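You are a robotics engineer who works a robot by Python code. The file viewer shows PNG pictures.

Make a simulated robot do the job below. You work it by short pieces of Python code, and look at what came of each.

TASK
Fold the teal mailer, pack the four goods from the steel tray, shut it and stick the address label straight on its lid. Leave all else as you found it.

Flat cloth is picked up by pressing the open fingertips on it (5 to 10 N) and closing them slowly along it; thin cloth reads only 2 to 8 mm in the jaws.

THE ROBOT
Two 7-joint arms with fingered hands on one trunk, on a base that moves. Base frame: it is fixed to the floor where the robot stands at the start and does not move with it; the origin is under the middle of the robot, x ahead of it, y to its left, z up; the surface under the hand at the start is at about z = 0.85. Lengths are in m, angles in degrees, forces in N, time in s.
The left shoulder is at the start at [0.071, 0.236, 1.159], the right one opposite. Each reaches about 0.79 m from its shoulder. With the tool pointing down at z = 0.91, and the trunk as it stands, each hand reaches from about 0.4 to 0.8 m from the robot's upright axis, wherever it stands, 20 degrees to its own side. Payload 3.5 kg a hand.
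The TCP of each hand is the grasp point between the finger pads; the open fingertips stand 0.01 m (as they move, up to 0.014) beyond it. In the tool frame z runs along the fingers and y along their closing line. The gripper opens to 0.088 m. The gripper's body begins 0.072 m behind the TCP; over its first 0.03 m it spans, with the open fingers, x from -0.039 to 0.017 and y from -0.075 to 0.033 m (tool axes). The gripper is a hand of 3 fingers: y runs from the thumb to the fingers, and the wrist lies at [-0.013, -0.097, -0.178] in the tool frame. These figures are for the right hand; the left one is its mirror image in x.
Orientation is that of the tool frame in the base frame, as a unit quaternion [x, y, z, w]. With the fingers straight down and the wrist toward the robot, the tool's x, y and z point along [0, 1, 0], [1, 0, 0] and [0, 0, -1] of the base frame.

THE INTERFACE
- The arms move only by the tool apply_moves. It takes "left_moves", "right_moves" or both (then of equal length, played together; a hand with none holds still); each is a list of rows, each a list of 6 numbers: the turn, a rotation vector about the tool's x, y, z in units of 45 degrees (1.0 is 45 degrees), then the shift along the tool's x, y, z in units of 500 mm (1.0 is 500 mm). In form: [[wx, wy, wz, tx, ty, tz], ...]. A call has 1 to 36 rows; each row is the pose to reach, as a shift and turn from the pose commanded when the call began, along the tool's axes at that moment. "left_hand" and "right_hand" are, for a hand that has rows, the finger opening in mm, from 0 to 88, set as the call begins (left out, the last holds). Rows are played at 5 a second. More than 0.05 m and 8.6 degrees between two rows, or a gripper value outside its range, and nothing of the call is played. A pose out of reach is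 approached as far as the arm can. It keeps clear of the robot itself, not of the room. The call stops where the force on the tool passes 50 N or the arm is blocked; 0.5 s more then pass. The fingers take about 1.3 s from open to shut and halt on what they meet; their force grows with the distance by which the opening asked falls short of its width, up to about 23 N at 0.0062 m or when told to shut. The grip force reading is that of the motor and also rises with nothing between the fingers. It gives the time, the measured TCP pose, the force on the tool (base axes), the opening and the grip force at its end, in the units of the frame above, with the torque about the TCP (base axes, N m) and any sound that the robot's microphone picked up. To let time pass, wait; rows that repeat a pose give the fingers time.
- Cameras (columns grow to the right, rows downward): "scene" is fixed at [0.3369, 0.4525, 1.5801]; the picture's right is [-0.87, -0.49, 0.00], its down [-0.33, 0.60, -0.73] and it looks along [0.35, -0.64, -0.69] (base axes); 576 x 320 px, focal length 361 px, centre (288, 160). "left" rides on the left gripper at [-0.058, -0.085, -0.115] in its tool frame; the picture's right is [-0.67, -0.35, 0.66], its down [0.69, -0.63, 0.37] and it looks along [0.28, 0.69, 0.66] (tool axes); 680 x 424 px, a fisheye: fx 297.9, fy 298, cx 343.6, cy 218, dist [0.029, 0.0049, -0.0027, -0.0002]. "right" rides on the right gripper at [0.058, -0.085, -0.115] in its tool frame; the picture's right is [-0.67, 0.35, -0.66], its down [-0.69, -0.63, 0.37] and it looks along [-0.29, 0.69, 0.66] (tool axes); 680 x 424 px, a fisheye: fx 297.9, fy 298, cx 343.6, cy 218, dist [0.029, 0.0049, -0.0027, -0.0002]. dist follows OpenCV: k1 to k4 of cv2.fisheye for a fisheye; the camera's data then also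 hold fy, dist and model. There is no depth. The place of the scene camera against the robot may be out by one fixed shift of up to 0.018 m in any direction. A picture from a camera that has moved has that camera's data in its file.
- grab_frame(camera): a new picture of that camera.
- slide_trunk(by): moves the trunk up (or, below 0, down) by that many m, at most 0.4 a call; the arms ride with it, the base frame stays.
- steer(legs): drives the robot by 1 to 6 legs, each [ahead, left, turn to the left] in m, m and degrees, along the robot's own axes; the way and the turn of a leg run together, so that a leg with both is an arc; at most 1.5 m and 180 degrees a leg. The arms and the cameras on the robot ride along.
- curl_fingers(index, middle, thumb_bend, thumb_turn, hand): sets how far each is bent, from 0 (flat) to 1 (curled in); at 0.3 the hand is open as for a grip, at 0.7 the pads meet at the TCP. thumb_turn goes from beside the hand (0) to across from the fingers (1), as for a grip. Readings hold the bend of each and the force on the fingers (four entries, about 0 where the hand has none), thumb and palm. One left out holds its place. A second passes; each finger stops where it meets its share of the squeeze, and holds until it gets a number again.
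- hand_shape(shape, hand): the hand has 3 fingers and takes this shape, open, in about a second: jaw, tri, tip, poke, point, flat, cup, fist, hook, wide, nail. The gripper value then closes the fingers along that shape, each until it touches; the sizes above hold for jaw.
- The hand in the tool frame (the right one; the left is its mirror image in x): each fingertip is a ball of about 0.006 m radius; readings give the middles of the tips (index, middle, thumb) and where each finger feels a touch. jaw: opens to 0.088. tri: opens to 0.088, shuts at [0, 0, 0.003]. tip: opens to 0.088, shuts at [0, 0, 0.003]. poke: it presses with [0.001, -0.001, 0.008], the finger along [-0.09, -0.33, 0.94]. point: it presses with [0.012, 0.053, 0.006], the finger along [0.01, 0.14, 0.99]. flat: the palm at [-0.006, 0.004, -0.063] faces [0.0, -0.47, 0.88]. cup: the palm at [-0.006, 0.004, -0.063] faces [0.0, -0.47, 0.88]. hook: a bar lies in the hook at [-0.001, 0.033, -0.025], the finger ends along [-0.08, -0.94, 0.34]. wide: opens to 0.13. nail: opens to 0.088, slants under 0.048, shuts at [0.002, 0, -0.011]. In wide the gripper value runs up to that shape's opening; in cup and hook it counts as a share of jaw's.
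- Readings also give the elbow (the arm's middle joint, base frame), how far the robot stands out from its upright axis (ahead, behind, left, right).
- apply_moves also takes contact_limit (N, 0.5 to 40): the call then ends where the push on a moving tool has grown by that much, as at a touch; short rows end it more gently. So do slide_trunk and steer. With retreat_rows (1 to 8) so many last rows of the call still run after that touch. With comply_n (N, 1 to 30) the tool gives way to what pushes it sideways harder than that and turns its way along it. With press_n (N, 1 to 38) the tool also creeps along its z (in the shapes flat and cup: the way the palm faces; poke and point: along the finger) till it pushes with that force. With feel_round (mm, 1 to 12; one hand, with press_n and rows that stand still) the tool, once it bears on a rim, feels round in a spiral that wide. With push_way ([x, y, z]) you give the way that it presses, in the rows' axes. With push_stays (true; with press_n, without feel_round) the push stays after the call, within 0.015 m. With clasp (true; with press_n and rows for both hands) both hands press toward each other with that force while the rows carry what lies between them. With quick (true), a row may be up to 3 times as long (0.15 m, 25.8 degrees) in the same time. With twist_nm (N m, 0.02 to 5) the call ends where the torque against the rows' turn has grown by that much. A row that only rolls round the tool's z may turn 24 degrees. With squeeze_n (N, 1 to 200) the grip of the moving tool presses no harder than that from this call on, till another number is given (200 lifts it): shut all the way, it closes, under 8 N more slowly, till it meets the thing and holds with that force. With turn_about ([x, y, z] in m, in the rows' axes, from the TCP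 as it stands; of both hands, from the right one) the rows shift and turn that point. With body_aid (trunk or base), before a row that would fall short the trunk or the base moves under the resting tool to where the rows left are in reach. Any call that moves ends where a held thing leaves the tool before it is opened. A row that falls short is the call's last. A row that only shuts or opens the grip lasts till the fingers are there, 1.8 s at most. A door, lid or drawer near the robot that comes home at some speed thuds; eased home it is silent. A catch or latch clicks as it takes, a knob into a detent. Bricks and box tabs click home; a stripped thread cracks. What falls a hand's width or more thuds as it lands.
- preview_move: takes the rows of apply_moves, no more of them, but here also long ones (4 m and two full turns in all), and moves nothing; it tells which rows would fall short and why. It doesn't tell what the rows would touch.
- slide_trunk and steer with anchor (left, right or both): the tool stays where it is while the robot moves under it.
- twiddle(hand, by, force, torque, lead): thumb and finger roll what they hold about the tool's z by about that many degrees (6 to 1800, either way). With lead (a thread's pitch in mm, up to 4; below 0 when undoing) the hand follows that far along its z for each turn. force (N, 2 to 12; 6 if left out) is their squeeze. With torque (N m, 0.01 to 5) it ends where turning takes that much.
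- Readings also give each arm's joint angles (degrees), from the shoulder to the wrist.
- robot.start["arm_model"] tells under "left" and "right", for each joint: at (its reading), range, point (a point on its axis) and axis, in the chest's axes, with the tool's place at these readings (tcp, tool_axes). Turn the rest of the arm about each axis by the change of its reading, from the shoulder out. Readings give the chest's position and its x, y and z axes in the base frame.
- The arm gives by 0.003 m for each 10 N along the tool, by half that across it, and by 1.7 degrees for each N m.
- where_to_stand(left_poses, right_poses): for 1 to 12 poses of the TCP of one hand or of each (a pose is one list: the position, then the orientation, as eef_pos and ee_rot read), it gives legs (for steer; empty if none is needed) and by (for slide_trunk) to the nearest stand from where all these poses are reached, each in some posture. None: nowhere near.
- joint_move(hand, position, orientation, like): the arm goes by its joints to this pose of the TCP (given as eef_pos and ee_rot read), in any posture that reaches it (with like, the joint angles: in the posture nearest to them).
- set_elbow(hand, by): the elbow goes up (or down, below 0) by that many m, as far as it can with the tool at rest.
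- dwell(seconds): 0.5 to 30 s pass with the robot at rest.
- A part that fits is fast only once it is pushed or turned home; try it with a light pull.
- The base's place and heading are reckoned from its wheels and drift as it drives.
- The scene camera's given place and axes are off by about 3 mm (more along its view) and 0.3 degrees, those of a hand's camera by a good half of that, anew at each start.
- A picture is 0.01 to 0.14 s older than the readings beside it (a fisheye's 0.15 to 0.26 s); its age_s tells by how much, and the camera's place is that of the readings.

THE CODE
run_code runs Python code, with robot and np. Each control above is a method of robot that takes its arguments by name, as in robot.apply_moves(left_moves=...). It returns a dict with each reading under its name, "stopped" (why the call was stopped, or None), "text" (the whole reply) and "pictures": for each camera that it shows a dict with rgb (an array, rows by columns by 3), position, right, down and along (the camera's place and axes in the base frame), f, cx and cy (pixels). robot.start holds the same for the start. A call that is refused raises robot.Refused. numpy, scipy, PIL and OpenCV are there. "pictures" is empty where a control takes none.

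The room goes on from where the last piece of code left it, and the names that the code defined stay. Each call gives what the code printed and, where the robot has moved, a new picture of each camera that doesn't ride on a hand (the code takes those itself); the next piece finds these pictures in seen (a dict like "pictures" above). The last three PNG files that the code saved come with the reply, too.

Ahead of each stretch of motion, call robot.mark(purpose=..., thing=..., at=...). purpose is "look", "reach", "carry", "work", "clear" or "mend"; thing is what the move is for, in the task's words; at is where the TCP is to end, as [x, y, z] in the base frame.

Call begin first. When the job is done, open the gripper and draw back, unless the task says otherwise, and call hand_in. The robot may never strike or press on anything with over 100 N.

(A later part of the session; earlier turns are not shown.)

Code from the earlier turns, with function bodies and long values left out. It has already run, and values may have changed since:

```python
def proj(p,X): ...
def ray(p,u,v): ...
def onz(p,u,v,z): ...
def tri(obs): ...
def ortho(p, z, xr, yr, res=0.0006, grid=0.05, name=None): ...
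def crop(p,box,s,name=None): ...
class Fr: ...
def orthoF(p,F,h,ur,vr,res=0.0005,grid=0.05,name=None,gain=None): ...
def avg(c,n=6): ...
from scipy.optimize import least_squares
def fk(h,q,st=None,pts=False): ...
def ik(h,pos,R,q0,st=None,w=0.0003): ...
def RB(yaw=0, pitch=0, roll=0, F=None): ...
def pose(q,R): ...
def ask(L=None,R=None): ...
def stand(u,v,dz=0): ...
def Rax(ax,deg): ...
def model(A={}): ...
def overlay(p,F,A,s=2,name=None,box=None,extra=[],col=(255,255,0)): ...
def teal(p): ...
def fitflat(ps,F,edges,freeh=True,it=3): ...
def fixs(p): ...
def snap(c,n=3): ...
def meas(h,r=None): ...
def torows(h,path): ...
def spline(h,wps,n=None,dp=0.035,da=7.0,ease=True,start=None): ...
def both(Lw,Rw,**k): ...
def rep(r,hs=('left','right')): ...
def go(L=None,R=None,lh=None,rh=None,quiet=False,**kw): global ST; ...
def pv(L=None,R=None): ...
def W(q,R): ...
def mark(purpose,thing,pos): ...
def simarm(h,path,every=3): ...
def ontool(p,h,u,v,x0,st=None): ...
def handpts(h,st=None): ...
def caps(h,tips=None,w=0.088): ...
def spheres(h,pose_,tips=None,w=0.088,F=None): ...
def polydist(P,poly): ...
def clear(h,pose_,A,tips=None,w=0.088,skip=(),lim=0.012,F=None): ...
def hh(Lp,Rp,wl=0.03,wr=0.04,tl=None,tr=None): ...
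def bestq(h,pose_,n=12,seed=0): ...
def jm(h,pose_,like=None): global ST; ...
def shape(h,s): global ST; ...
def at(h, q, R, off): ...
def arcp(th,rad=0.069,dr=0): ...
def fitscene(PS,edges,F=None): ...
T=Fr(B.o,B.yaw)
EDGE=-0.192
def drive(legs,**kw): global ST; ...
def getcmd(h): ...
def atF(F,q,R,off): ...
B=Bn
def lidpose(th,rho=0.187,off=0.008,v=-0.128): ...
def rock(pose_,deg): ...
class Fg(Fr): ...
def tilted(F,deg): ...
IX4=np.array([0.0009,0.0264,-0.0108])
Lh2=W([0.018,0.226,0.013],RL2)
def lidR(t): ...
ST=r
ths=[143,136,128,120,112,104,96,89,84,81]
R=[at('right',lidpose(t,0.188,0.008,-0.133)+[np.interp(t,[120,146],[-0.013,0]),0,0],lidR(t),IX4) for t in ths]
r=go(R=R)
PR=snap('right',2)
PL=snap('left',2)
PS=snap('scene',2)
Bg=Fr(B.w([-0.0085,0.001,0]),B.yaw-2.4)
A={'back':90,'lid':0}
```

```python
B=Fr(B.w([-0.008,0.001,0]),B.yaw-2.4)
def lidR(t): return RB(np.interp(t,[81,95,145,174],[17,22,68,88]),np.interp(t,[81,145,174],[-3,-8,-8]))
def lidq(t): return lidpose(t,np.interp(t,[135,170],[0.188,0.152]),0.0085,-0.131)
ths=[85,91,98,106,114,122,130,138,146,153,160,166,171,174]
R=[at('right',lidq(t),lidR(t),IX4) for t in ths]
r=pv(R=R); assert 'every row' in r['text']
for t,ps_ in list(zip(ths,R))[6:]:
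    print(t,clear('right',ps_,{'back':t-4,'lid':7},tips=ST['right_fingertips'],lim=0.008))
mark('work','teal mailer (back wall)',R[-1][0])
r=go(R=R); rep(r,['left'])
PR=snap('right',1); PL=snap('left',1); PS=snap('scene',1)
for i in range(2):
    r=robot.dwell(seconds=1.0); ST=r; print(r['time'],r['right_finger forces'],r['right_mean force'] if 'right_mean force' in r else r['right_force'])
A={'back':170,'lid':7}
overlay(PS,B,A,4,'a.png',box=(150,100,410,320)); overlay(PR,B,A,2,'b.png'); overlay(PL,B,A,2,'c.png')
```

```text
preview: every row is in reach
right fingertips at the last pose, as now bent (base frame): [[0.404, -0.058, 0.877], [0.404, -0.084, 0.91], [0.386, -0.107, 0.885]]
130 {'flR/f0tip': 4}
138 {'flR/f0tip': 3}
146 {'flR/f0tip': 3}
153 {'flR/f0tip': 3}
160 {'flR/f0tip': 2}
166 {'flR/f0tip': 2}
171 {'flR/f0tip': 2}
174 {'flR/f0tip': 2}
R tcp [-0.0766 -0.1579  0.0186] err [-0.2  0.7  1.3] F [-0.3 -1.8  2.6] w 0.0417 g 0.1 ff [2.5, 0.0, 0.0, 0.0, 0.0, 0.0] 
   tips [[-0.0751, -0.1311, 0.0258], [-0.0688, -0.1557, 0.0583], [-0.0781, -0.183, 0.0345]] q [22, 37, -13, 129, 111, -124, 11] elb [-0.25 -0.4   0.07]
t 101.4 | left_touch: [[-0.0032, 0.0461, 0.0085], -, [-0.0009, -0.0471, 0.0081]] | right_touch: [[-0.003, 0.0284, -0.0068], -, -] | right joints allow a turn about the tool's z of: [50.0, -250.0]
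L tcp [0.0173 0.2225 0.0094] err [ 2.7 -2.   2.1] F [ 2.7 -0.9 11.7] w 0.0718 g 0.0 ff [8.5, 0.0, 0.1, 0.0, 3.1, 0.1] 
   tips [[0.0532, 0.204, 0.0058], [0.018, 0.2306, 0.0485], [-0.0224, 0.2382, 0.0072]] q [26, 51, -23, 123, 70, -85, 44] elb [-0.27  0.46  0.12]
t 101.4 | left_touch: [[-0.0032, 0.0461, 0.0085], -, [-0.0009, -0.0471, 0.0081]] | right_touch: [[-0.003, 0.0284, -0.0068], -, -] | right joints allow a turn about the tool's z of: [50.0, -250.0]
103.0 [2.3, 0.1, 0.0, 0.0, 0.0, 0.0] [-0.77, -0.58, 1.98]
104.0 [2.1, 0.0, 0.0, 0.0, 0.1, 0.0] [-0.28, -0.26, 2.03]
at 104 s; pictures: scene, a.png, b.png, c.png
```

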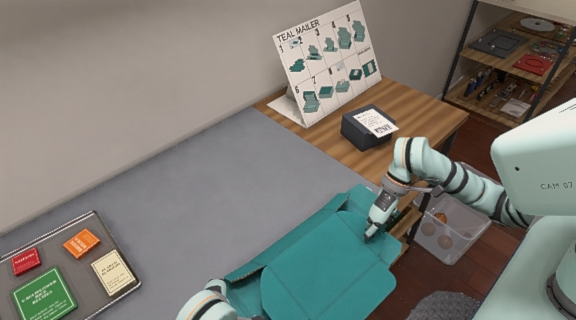

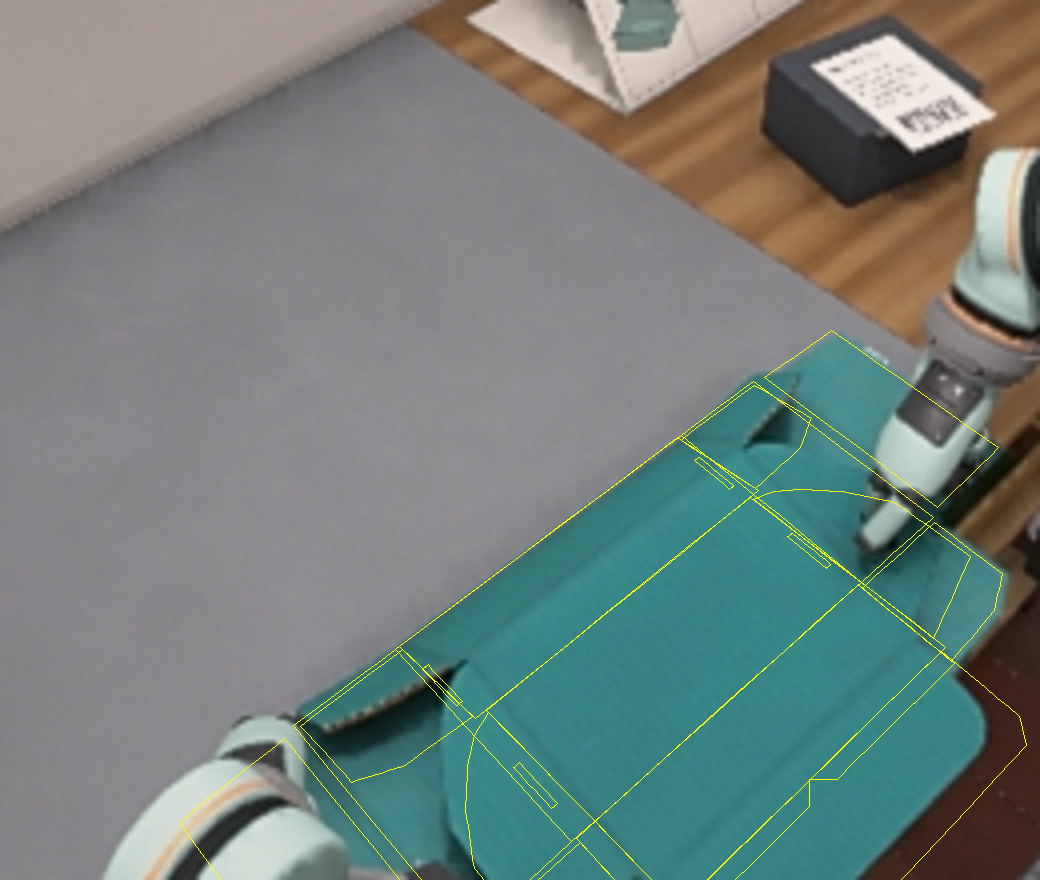

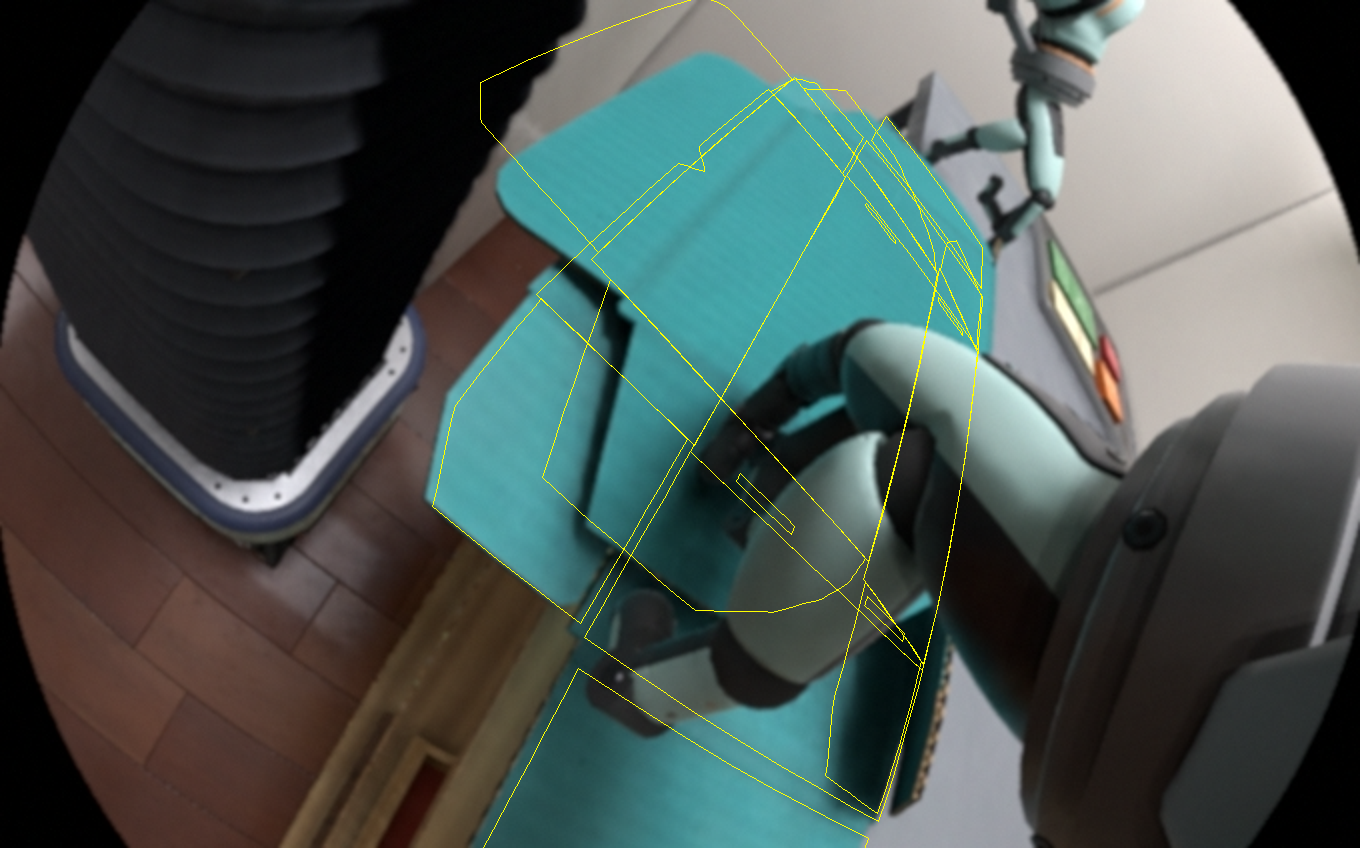

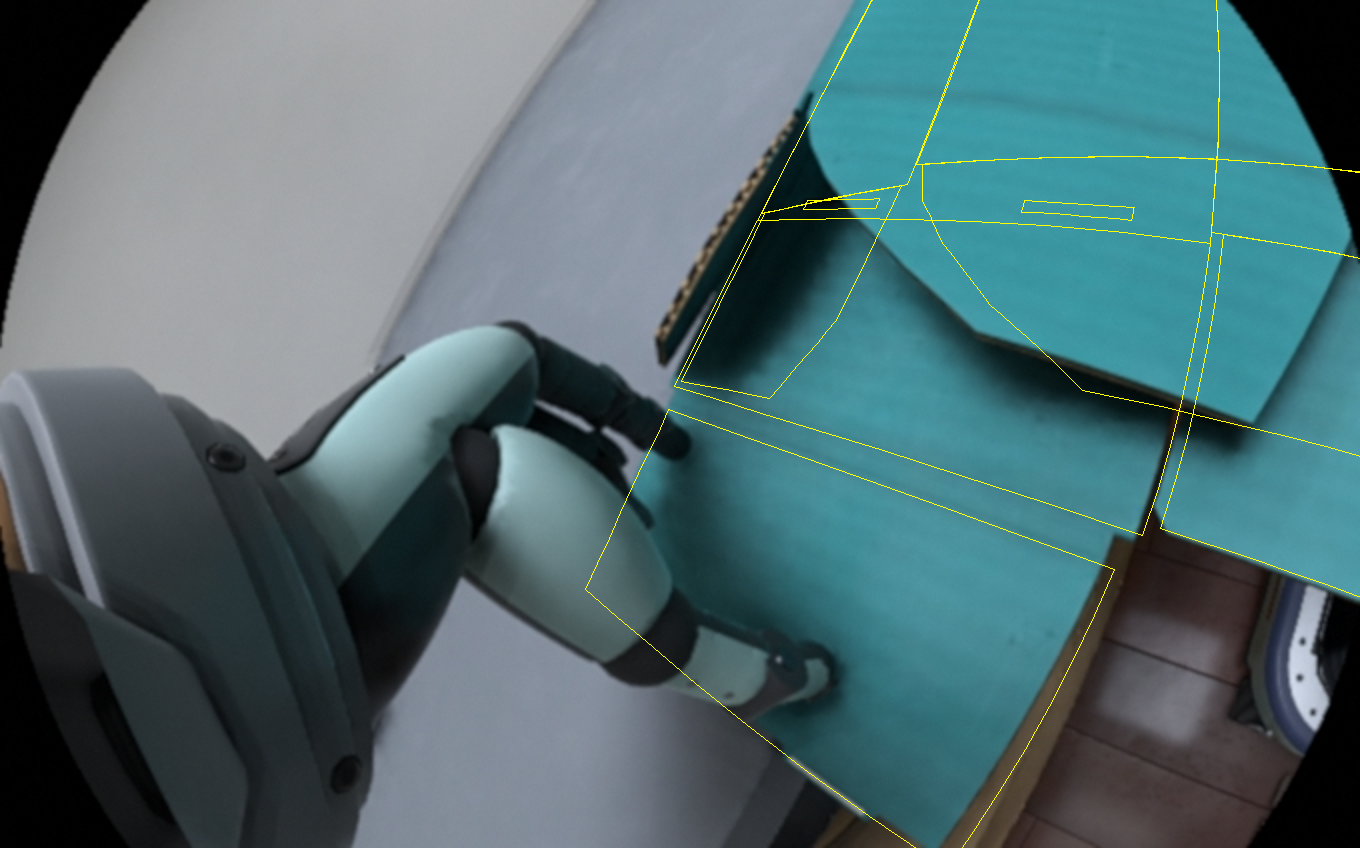

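```python
ths=[171,163,153,142,131,120,109,99,90,84,81]
R=[at('right',lidpose(t,np.interp(t,[120,170],[0.168,0.152]),0.0085,-0.132),RB(np.interp(t,[81,174],[60,88]),-8),IX4) for t in ths]
r=pv(R=R); assert 'every row' in r['text']
mark('clear','teal mailer (back wall)',R[-1][0])
r=go(R=R); rep(r,['left'])
PR=snap('right',2); PL=snap('left',2); PS=snap('scene',2)
A={'back':76,'lid':28}
overlay(PS,B,A,4,'a.png',box=(150,100,410,320)); overlay(PR,B,A,2,'b.png'); overlay(PL,B,A,2,'c.png')
```

```text
preview: every row is in reach
right fingertips at the last pose, as now bent (base frame): [[0.58, -0.119, 1.017], [0.566, -0.142, 1.05], [0.54, -0.153, 1.025]]
R tcp [ 0.0962 -0.1575  0.1573] err [ 0.6 -1.1 -0.3] F [-0.3 -0.3  0.6] w 0.0411 g 0.1 ff [0.1, 0.0, 0.0, 0.0, 0.0, 0.0] 
   tips [[0.1088, -0.134, 0.1637], [0.1043, -0.1587, 0.197], [0.0831, -0.1787, 0.1734]] q [56, 42, -16, 100, 114, -124, 32] elb [-0.11 -0.38  0.18]
t 108.9 | left_touch: [[-0.0024, 0.0455, 0.0092], -, [-0.001, -0.0472, 0.0079]] | right joints allow a turn about the tool's z of: [150.0, -60.0]
L tcp [0.0172 0.2224 0.0094] err [ 2.6 -2.1  2.1] F [ 3.3 -2.  11.6] w 0.0719 g 0.2 ff [9.4, 0.0, 0.0, 0.1, 2.7, 0.0] 
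   tips [[0.0531, 0.2039, 0.0059], [0.0178, 0.2305, 0.0485], [-0.0237, 0.2387, 0.0081]] q [26, 51, -23, 123, 70, -85, 43] elb [-0.28  0.46  0.12]
t 108.9 | left_touch: [[-0.0024, 0.0455, 0.0092], -, [-0.001, -0.0472, 0.0079]] | right joints allow a turn about the tool's z of: [150.0, -60.0]
at 110 s; pictures: scene, a.png, b.png, c.png
```

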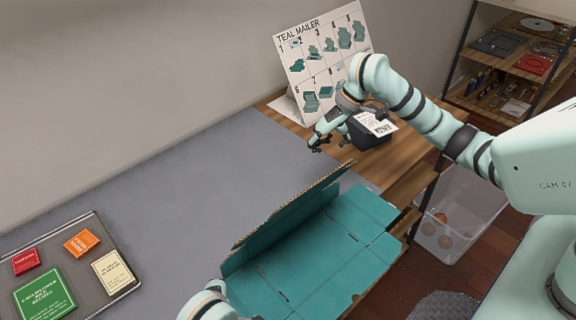

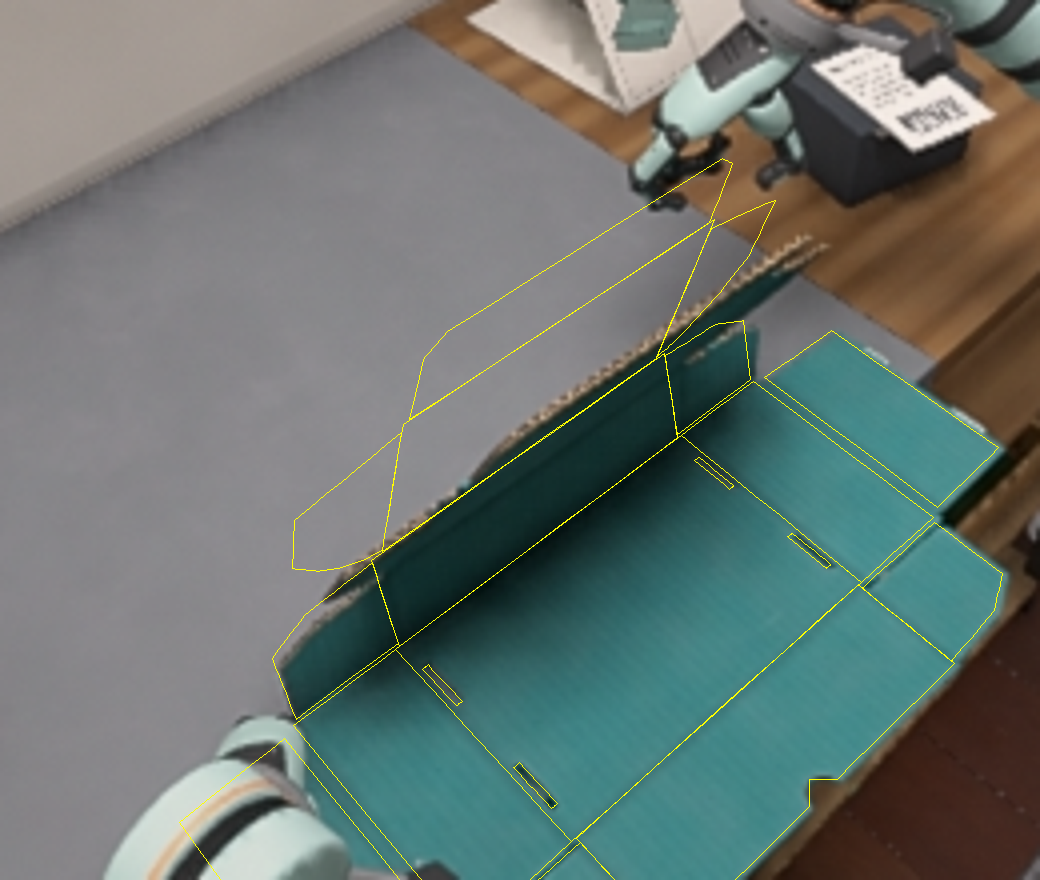

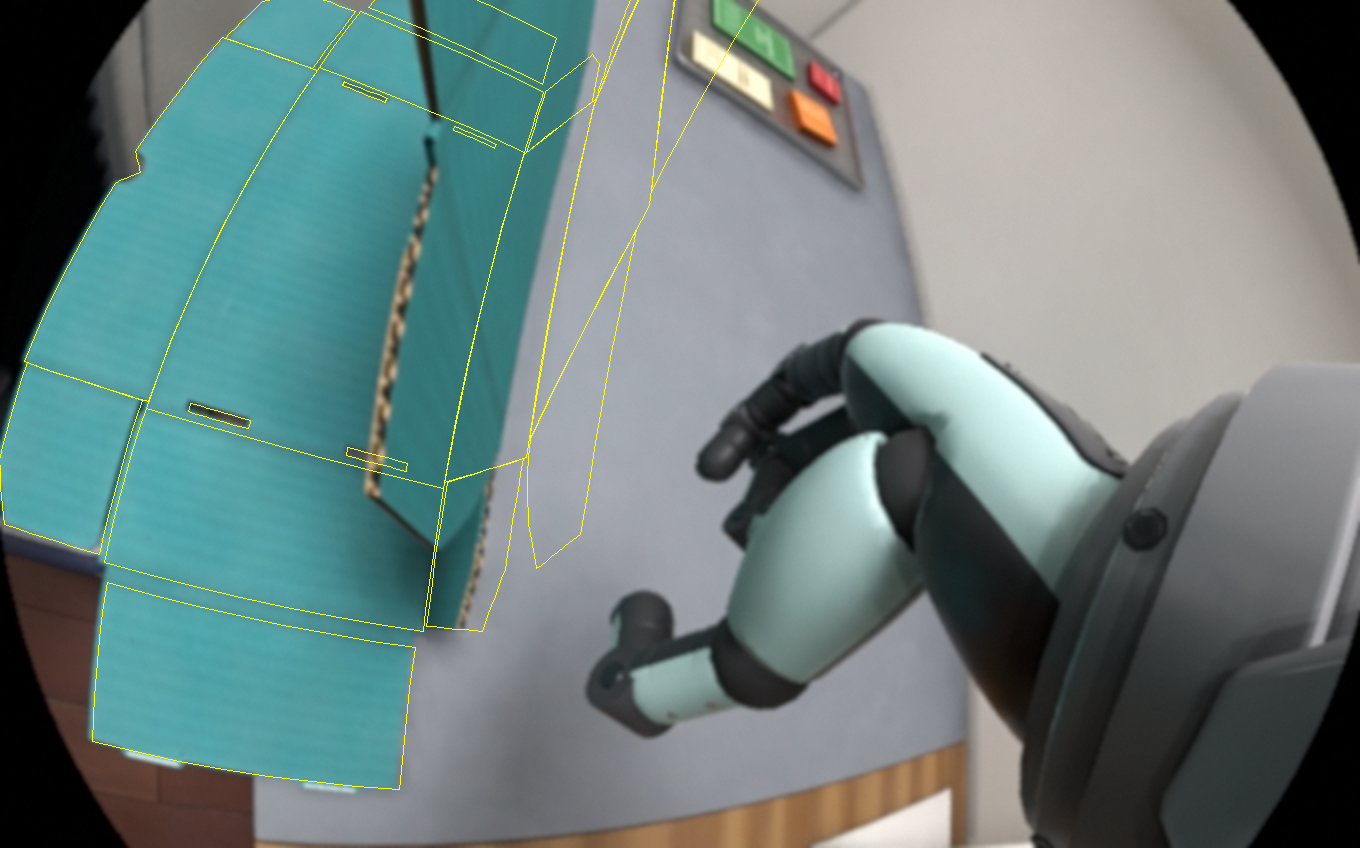

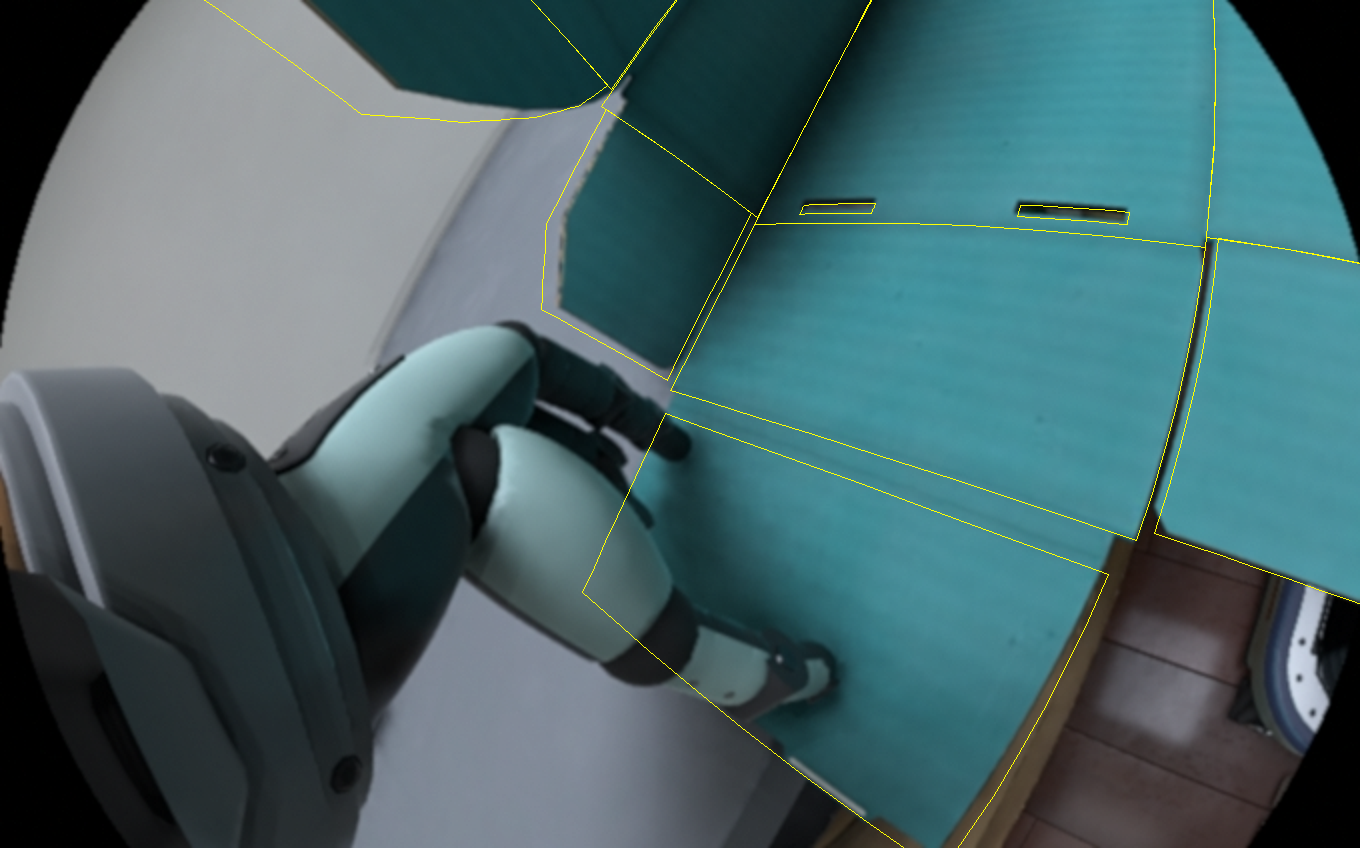

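```python
def fitpts(obs,A,free,F=None,pose=False):
    F=F or B
    def mk(x):
        A2=dict(A); A2.update({k:v for k,v in zip(free,x)})
        F2=Fr(F.w([x[-3]/1000,x[-2]/1000,0]),F.yaw+x[-1]) if pose else F
        return A2,F2
    def f(x):
        A2,F2=mk(x); M=model(A2)
        return np.concatenate([(proj(p,F2.w(M[k][i]))-[u-0.5,v-0.5])*np.linalg.norm(F2.w(M[k][i])-p['position'])/p['f']*1000 for p,k,i,u,v in obs])
    x0=[A.get(k,0) for k in free]+([0,0,0] if pose else [])
    s=least_squares(f,np.array(x0,float),loss='soft_l1',f_scale=2); print(dict(zip(free+['du','dv','dyaw'],s.x.round(1))),'res mm',np.abs(s.fun).round(0))
    return mk(s.x)
obs=[(PR,'flR',5,372/2,493/2),(PR,'lid',1,433/2,130/2),(PR,'beR',2,462/2,628/2),(PR,'flR',4,436/2,545/2),(PL,'beL',2,560/2,305/2),(PL,'flL',4,398/2,88/2),(PL,'back',2,628/2,78/2),(PS,'flL',5,150+325/4,100+598/4)]
A,_=fitpts(obs,{'back':88,'lid':30},['back','lid'])
overlay(PR,B,A,2,'b.png')
print('edge',B.l(T.w([EDGE,0.25,0])),B.l(T.w([EDGE,-0.25,0])),'robot',B.l(ST['robot x, y, heading'][:2]+[0.852]))
res=[]
for u in [0.0,0.008,0.016]:
  for yaw in [-35,-45,-55]:
    for pit in [0,6]:
      for rol in [0,8]:
        ps_=W([u,0.06,0.009],RB(yaw,pit,rol)); c={}
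        for fa in [90,110,125,135]:
            for k,v in clear('left',ps_,dict(A,front=fa),w=0.012,skip=('base','sL','iL','sR','iR','feR','beR','flR'),lim=0.02).items(): c[k]=min(c.get(k,99),v)
        fr=min([v for k,v in c.items() if k.startswith(('front','fe'))]+[20]); li=min([v for k,v in c.items() if not k.startswith(('front','fe'))]+[20])
        res.append((min(fr,li+8),u,yaw,pit,rol,fr,li))
for x in sorted(res,reverse=True)[:10]: print(x)
```

```text
{'back': np.float64(90.4), 'lid': np.float64(25.0)} res mm [ 0.  0.  1.  1.  4.  0.  0.  2.  1.  1.  2.  0.  1.  4. 10.  7.]
edge [-0.02066195  0.25021319  0.        ] [ 0.00053485 -0.24933731  0.        ] robot [-0.42471462  0.00372077  0.        ]
(10, 0.016, -35, 0, 0, 10, 9)
(10, 0.016, -55, 0, 8, 10, 6)
(8, 0.016, -45, 6, 0, 8, 15)
(8, 0.016, -45, 0, 8, 8, 12)
(8, 0.016, -45, 0, 0, 12, 0)
(8, 0.016, -55, 6, 0, 12, 0)
(6, 0.016, -35, 0, 8, 6, 17)
(6, 0.016, -55, 6, 8, 6, 18)
(5, 0.016, -35, 6, 0, 5, 17)
(5, 0.008, -45, 0, 0, 5, 8)
at 110 s; pictures: b.png
```

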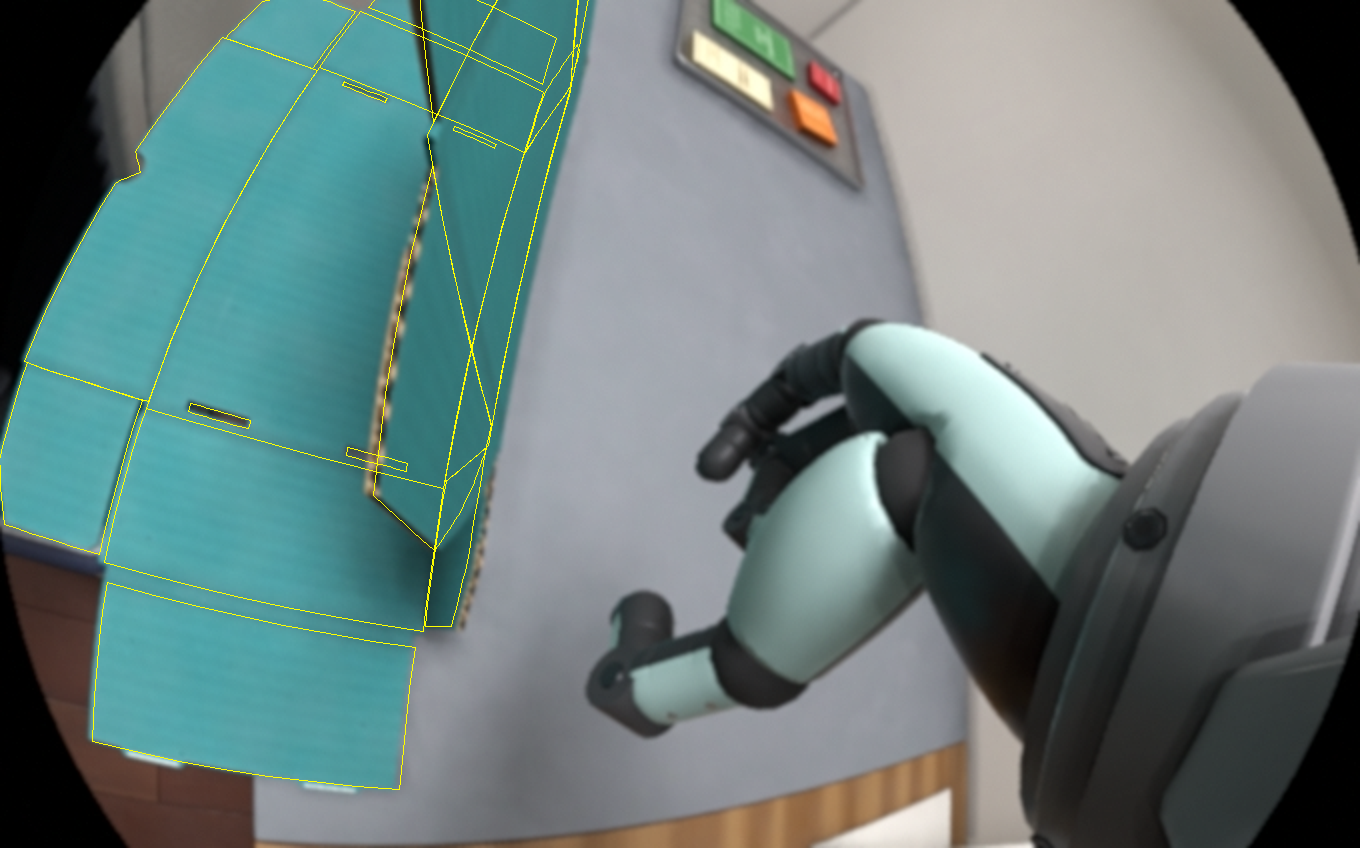

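```python
AB=dict(back=89,lid=26)
TH4=np.array([0.0007,-0.027,-0.0124])
def frontq(t,v,rho=0.058,off=0.0085):
    t=np.radians(t); return np.array([-0.074-rho*np.cos(t)-off*np.sin(t),v,-0.001+rho*np.sin(t)-off*np.cos(t)])
def frontpath(du=0,yaw0=35,v0=-0.03):
    P_=[at('right',[-0.158+du,v0-0.012,0.02],RB(yaw0,18),TH4),at('right',[-0.156+du,v0-0.012,-0.0105],RB(yaw0,21),TH4)]
    for t in [0,15,30,45,60,75,90,105,120,135]:
        P_.append(at('right',frontq(t,np.interp(t,[15,110],[v0,-0.085]))+[du,0,0],RB(np.interp(t,[0,30,135],[yaw0,yaw0,40]),np.interp(t,[0,60,135],[21,5,0])),TH4))
    return P_
for du in [0,0.03,0.05]:
  for v0 in [-0.03,0.03]:
    P_=frontpath(du,38,v0)
    pre=[W([0.05,-0.25,0.15],RB(50,0)),W([-0.03,-0.15,0.08],RB(45,0)),W([-0.09+du,v0-0.02,0.04],RB(40,12))]
    print(du,v0); r=robot.preview_move(right_moves=torows('right',pre+P_)); print(r['text'].split('\n')[0][:400])
```

```text
0 -0.03
right hand would fall short: row 3, 4, 5, 6, 7, 8, 9 (row 3: the arm would meet the robot's body; short by 0.05 m and 5.0 degrees; another posture of the arm reaches the last pose; with body_aid the robot looks for a place from which the rows are in reach)
0 0.03
every row is in reach
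0.03 -0.03
every row is in reach
0.03 0.03
every row is in reach
0.05 -0.03
every row is in reach
0.05 0.03
every row is in reach
at 112 s; pictures: scene
```

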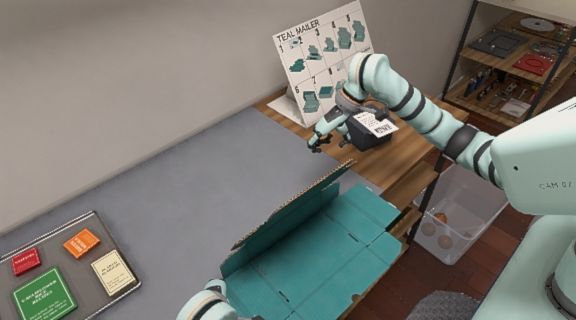

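```python
mark('reach','teal mailer (room for the front wall)',meas('right')[0])
r=robot.steer(legs=[[-0.04,0,0]],anchor='both'); ST=r; rep(r); print(r['robot x, y, heading'])
getcmd('left'); getcmd('right')
PR=snap('right',2); PL=snap('left',2); PS=snap('scene',2)
overlay(PS,B,AB,4,'a.png',box=(150,100,410,320)); overlay(PR,B,AB,2,'b.png'); overlay(PL,B,AB,2,'c.png')
```

```text
L tcp [0.0175 0.2226 0.01  ] err [ 2.9 -1.9  2.7] F [ 0.  -0.6 13.1] w 0.0712 g 0.0 ff [11.3, 0.0, 0.0, 0.0, 1.0, 0.0] 
   tips [[0.0535, 0.2042, 0.0061], [0.0181, 0.2308, 0.049], [-0.0233, 0.239, 0.0086]] q [31, 49, -24, 114, 71, -83, 39] elb [-0.29  0.45  0.12]
R tcp [ 0.0983 -0.1576  0.1568] err [ 2.7 -1.3 -0.8] F [ 0.3  0.5 -0.1] w 0.0411 g 0.0 ff [0.0, 0.0, 0.0, 0.0, 0.0, 0.1] 
   tips [[0.1109, -0.1341, 0.1632], [0.1062, -0.1589, 0.1965], [0.0851, -0.1789, 0.1729]] q [61, 39, -16, 89, 110, -123, 25] elb [-0.13 -0.36  0.19]
t 114.0 | left_touch: [[-0.0031, 0.0434, 0.0089], -, [-0.0017, -0.0465, 0.0086]]
[0.0791, 0.1891, -16.2]
left cmd-meas [-0.4  1.3 -5.9]
right cmd-meas [-0.6  0.   1.1]
at 115 s; pictures: scene, a.png, b.png, c.png
```

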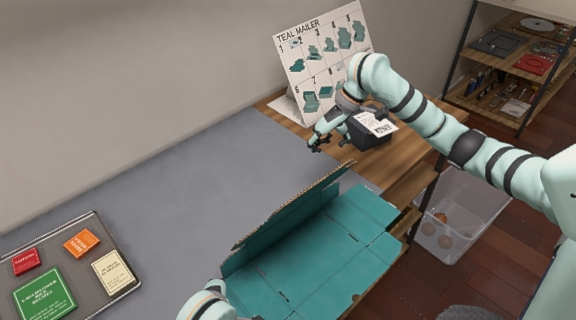

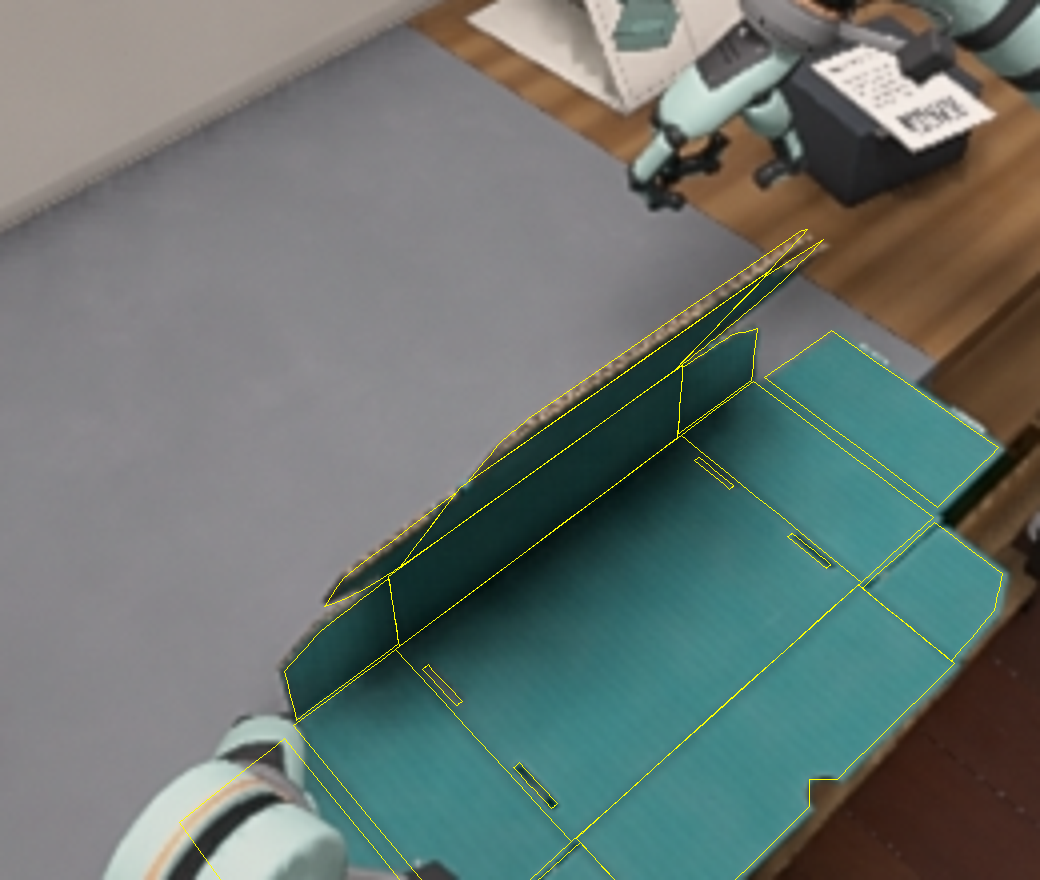

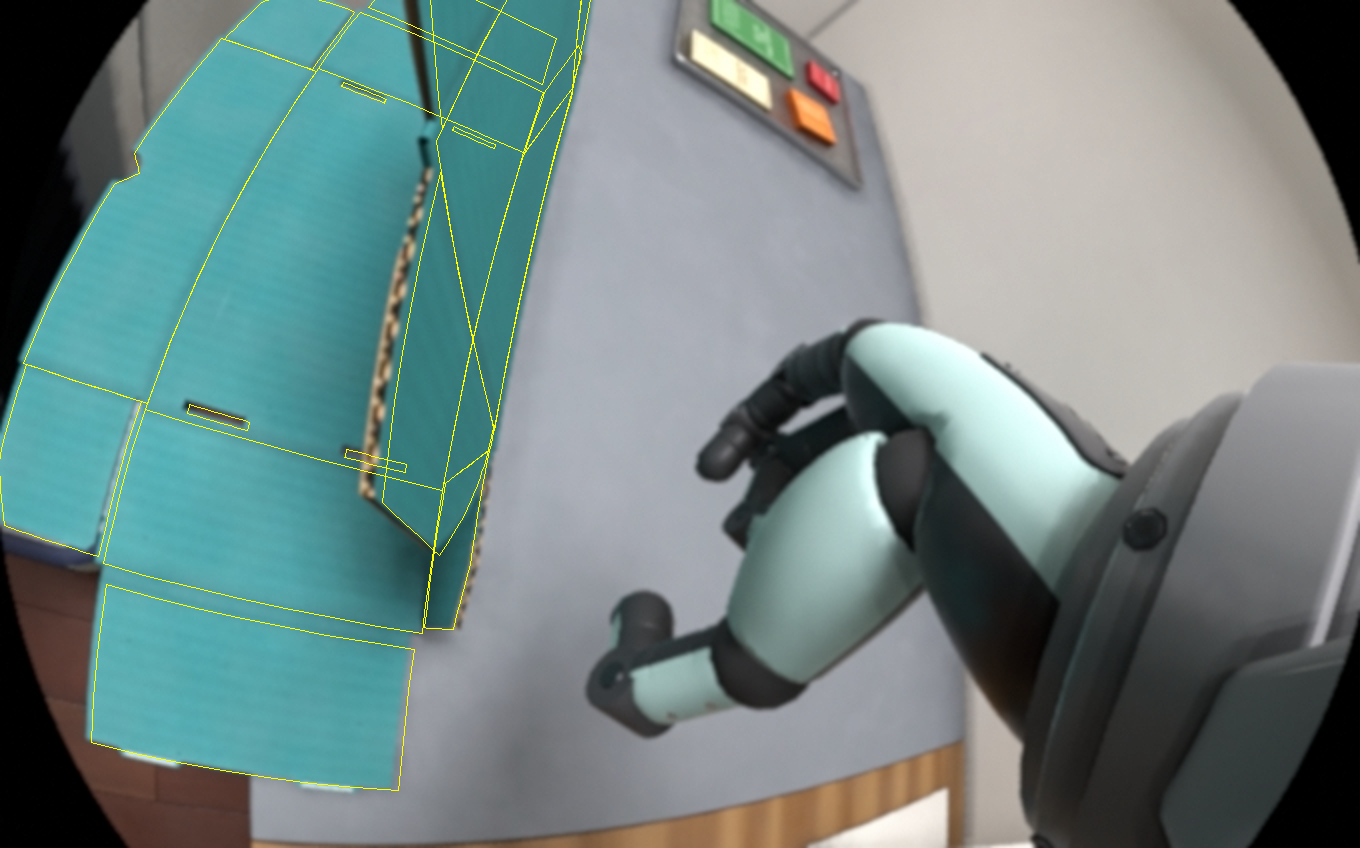

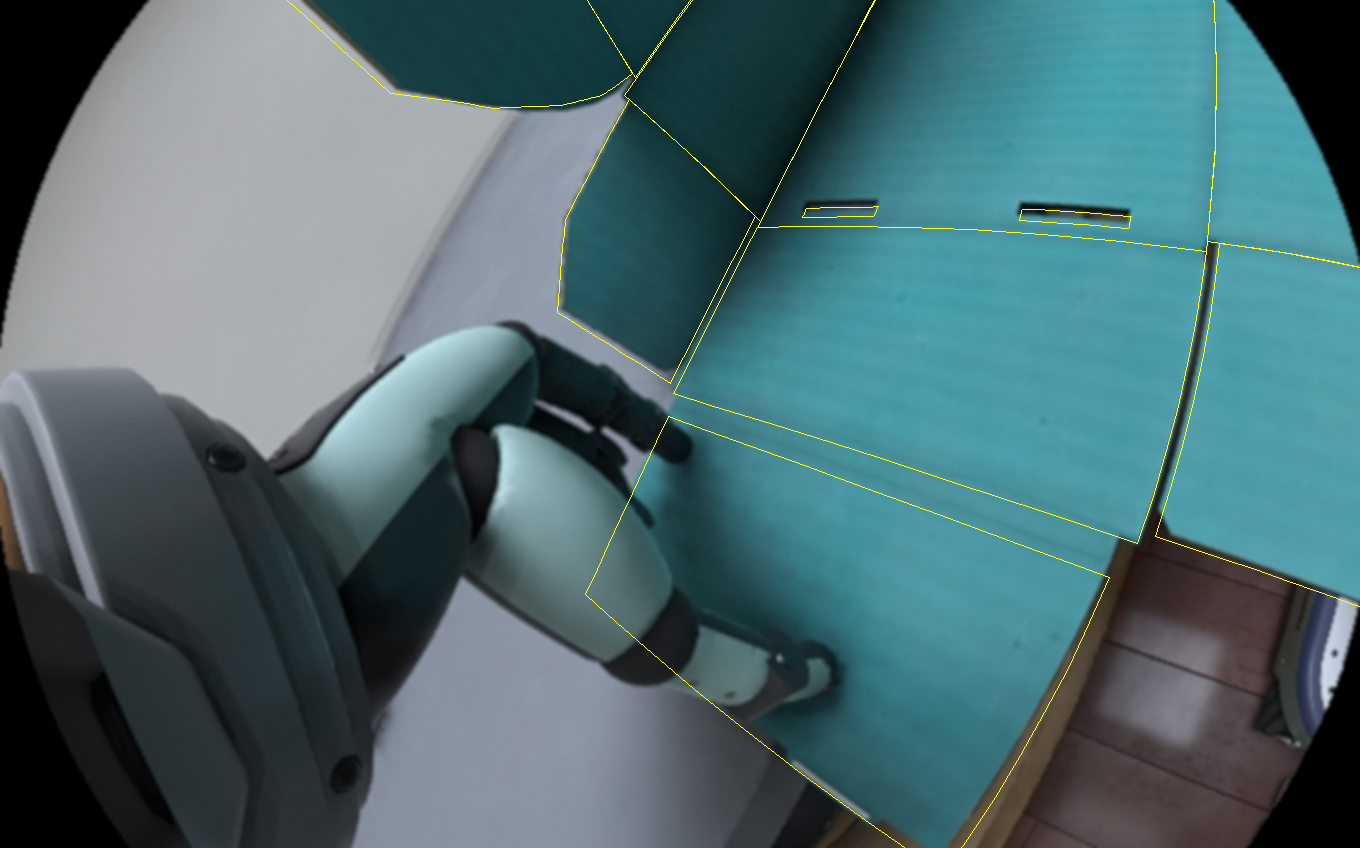

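```python
AB=dict(back=89,lid=27)
IXO=np.array([0.0,0.0481,0.002]); THO=np.array([0,-0.0505,0.0008])
MID=np.array([-0.0064,-0.0024,-0.0394])
def tipsN(h,w):
    if w>0.05: t=np.array([[0,w/2+0.004,0.002],MID,[0,-w/2-0.0065,0.001]])
    else: t=np.array([[0.001,w/2+0.006,-0.011],MID,[0,-w/2-0.0065,-0.012]])
    return t*([1,1,1] if h=='right' else [-1,1,1])
def earq(s,f,phi,r=0.052,off=0.008,h=0.025):
    # s: +1 left,-1 right ; f: +1 back, -1 front
    t=np.radians(phi)
    return np.array([f*(0.075-r*np.sin(t)+off*np.cos(t)),s*(0.1125+r*np.cos(t)+off*np.sin(t)),h])
def chk(h,path,As,w,skip=(),lim=0.008):
    for i,ps_ in enumerate(path):
        A_=As[i] if isinstance(As,list) else As
        c=clear(h,ps_,A_,tips=tipsN(h,w[i] if isinstance(w,list) else w),skip=skip,lim=lim)
        if c: print(h,i,c)
Re=RB(15,-8,25)
Rw_=[W([0.095,-0.225,0.14],RB(50,-8,8)),at('right',[0.10,-0.235,0.06],RB(22,-8,22),IXO),at('right',earq(-1,1,0,off=0.016,r=0.07),Re,IXO),at('right',earq(-1,1,0,off=0.012),Re,IXO)]
p,R_=meas('left')
LH=W([0.016,0.06,0.002],RB(-35,0))
Lw=[(p+[0,0,0.016],R_),W([0.004,0.14,0.026],RB(-33,0)),W([0.012,0.065,0.014],RB(-35,0)),LH]
L,R=both(Lw,Rw_); print(len(L)); pv(L,R)
chk('right',R,AB,0.088,lim=0.012); chk('left',L,AB,[0.08]*4+[0.014]*30,skip=('base','sL','iL'),lim=0.012)
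phis=[0,12,27,44,61,78,95,110,123,132]
RE=[at('right',earq(-1,1,f),Re,IXO) for f in phis]
chk('right',RE,[dict(AB,beR=f) for f in phis],0.088); print([hh(LH,x,0.014,0.088) for x in RE[-3:]])
```

```text
12
preview: every row is in reach
left fingertips at the last pose, as now bent (base frame): [[0.577, 0.062, 0.848], [0.558, 0.101, 0.892], [0.523, 0.126, 0.852]]
right fingertips at the last pose, as now bent (base frame): [[0.527, -0.144, 0.891], [0.501, -0.164, 0.918], [0.475, -0.142, 0.9]]
right 10 {'beR/f0tip': 11}
right 11 {'beR/f0b': 10, 'beR/f0tip': 6, 'beR/f1a': 9, 'beR/f1b': 5, 'beR/f1tip': 7}
left 2 {'beL/f0b': 12}
left 11 {'lid/wrist': 12}
right 0 {'beR/f0b': 6, 'beR/f0tip': 2, 'beR/f1a': 7, 'beR/f1b': 6}
right 1 {'beR/f0b': 7, 'beR/f0tip': 2, 'beR/f1b': 7}
right 2 {'beR/f0b': 8, 'beR/f0tip': 2}
right 3 {'beR/f0b': 8, 'beR/f0tip': 2}
right 4 {'beR/f0b': 7, 'beR/f0tip': 2}
right 5 {'beR/f0b': 6, 'beR/f0tip': 2}
right 6 {'beR/f0b': 5, 'beR/f0tip': 2}
right 7 {'beR/f0b': 3, 'beR/f0tip': 2}
right 8 {'beR/f0a': 7, 'beR/f0b': 1, 'beR/f0tip': 2}
right 9 {'beR/f0a': 5, 'beR/f0b': 0, 'beR/f0tip': 1}
[(118, 'f0a', 'f0tip'), (106, 'f0a', 'f0tip'), (99, 'f0a', 'f0tip')]
at 117 s; pictures: scene
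```

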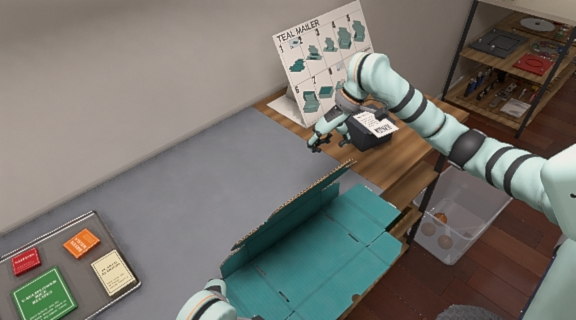

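```python
LH=W([0.015,0.06,0.022],RB(-35,0))
Lw=[(p+[0,0,0.018],R_),W([0.002,0.14,0.03],RB(-33,0)),LH]
L,R=both(Lw,Rw_); chk('left',L,AB,0.08,skip=('base','sL','iL'),lim=0.008)
mark('reach','teal mailer (back right ear; hold the floor)',R[-1][0])
r=go(L=L,R=R,rh=88)
mark('work','teal mailer (hold its floor down)',B.w([0.015,0.06,-0.004]))
r=go(L=[LH]*10,lh=14,press_n=16,push_stays=True)
print(r['left_fingertips'])
PR=snap('right',2); PL=snap('left',2); PS=snap('scene',2)
overlay(PS,B,AB,4,'a.png',box=(150,100,410,320)); overlay(PR,B,AB,2,'b.png'); overlay(PL,B,AB,2,'c.png')
```

```text
left 11 {'tuck/wrist': 5}
L tcp [0.016  0.0612 0.0184] err [ 1.   1.2 -3.6] F [ 0.5 -0.6  0.2] w 0.0808 g 0.0 ff [0.0, 0.0, 0.0, 0.0, 0.0, 0.0] 
   tips [[0.0547, 0.0354, 0.0141], [0.0187, 0.0685, 0.0575], [-0.0227, 0.0876, 0.0178]] q [47, 30, -40, 110, 66, -96, 54] elb [-0.2   0.35  0.11]
R tcp [ 0.04  -0.178  0.034] err [-1.4 -0.4  0.5] F [-0.2 -1.  -0.4] w 0.08 g 0.1 ff [0.1, 0.0, 0.0, 0.0, 0.0, 0.1] 
   tips [[0.0855, -0.1652, 0.0261], [0.0481, -0.2002, 0.0669], [-0.0078, -0.1897, 0.04]] q [30, 37, -8, 107, 88, -100, 58] elb [-0.24 -0.4   0.08]
t 120.8 | left joints allow a turn about the tool's z of: [280.0, -80.0] | right joints allow a turn about the tool's z of: [80.0, -110.0]
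L tcp [ 0.0185  0.0605 -0.0073] err [0. 0. 0.] F [ 4.6 -1.8 10.8] w 0.0128 g 3.7 ff [9.5, 0.1, 0.0, 0.1, 1.5, 0.1] 
   tips [[0.0247, 0.0526, 0.0073], [0.0199, 0.068, 0.038], [0.0098, 0.0622, 0.007]] q [45, 30, -41, 107, 62, -90, 51] elb [-0.22  0.35  0.1 ]
t 124.8 | left_touch: [[-0.005, 0.0129, -0.0089], -, [-0.0016, -0.0077, -0.0072]] | left joints allow a turn about the tool's z of: [270.0, -80.0]
[[-0.003, 0.0094, -0.0147], [0.0069, -0.0037, -0.0453], [-0.0035, -0.0083, -0.0142]]
at 126 s; pictures: scene, a.png, b.png, c.png
```

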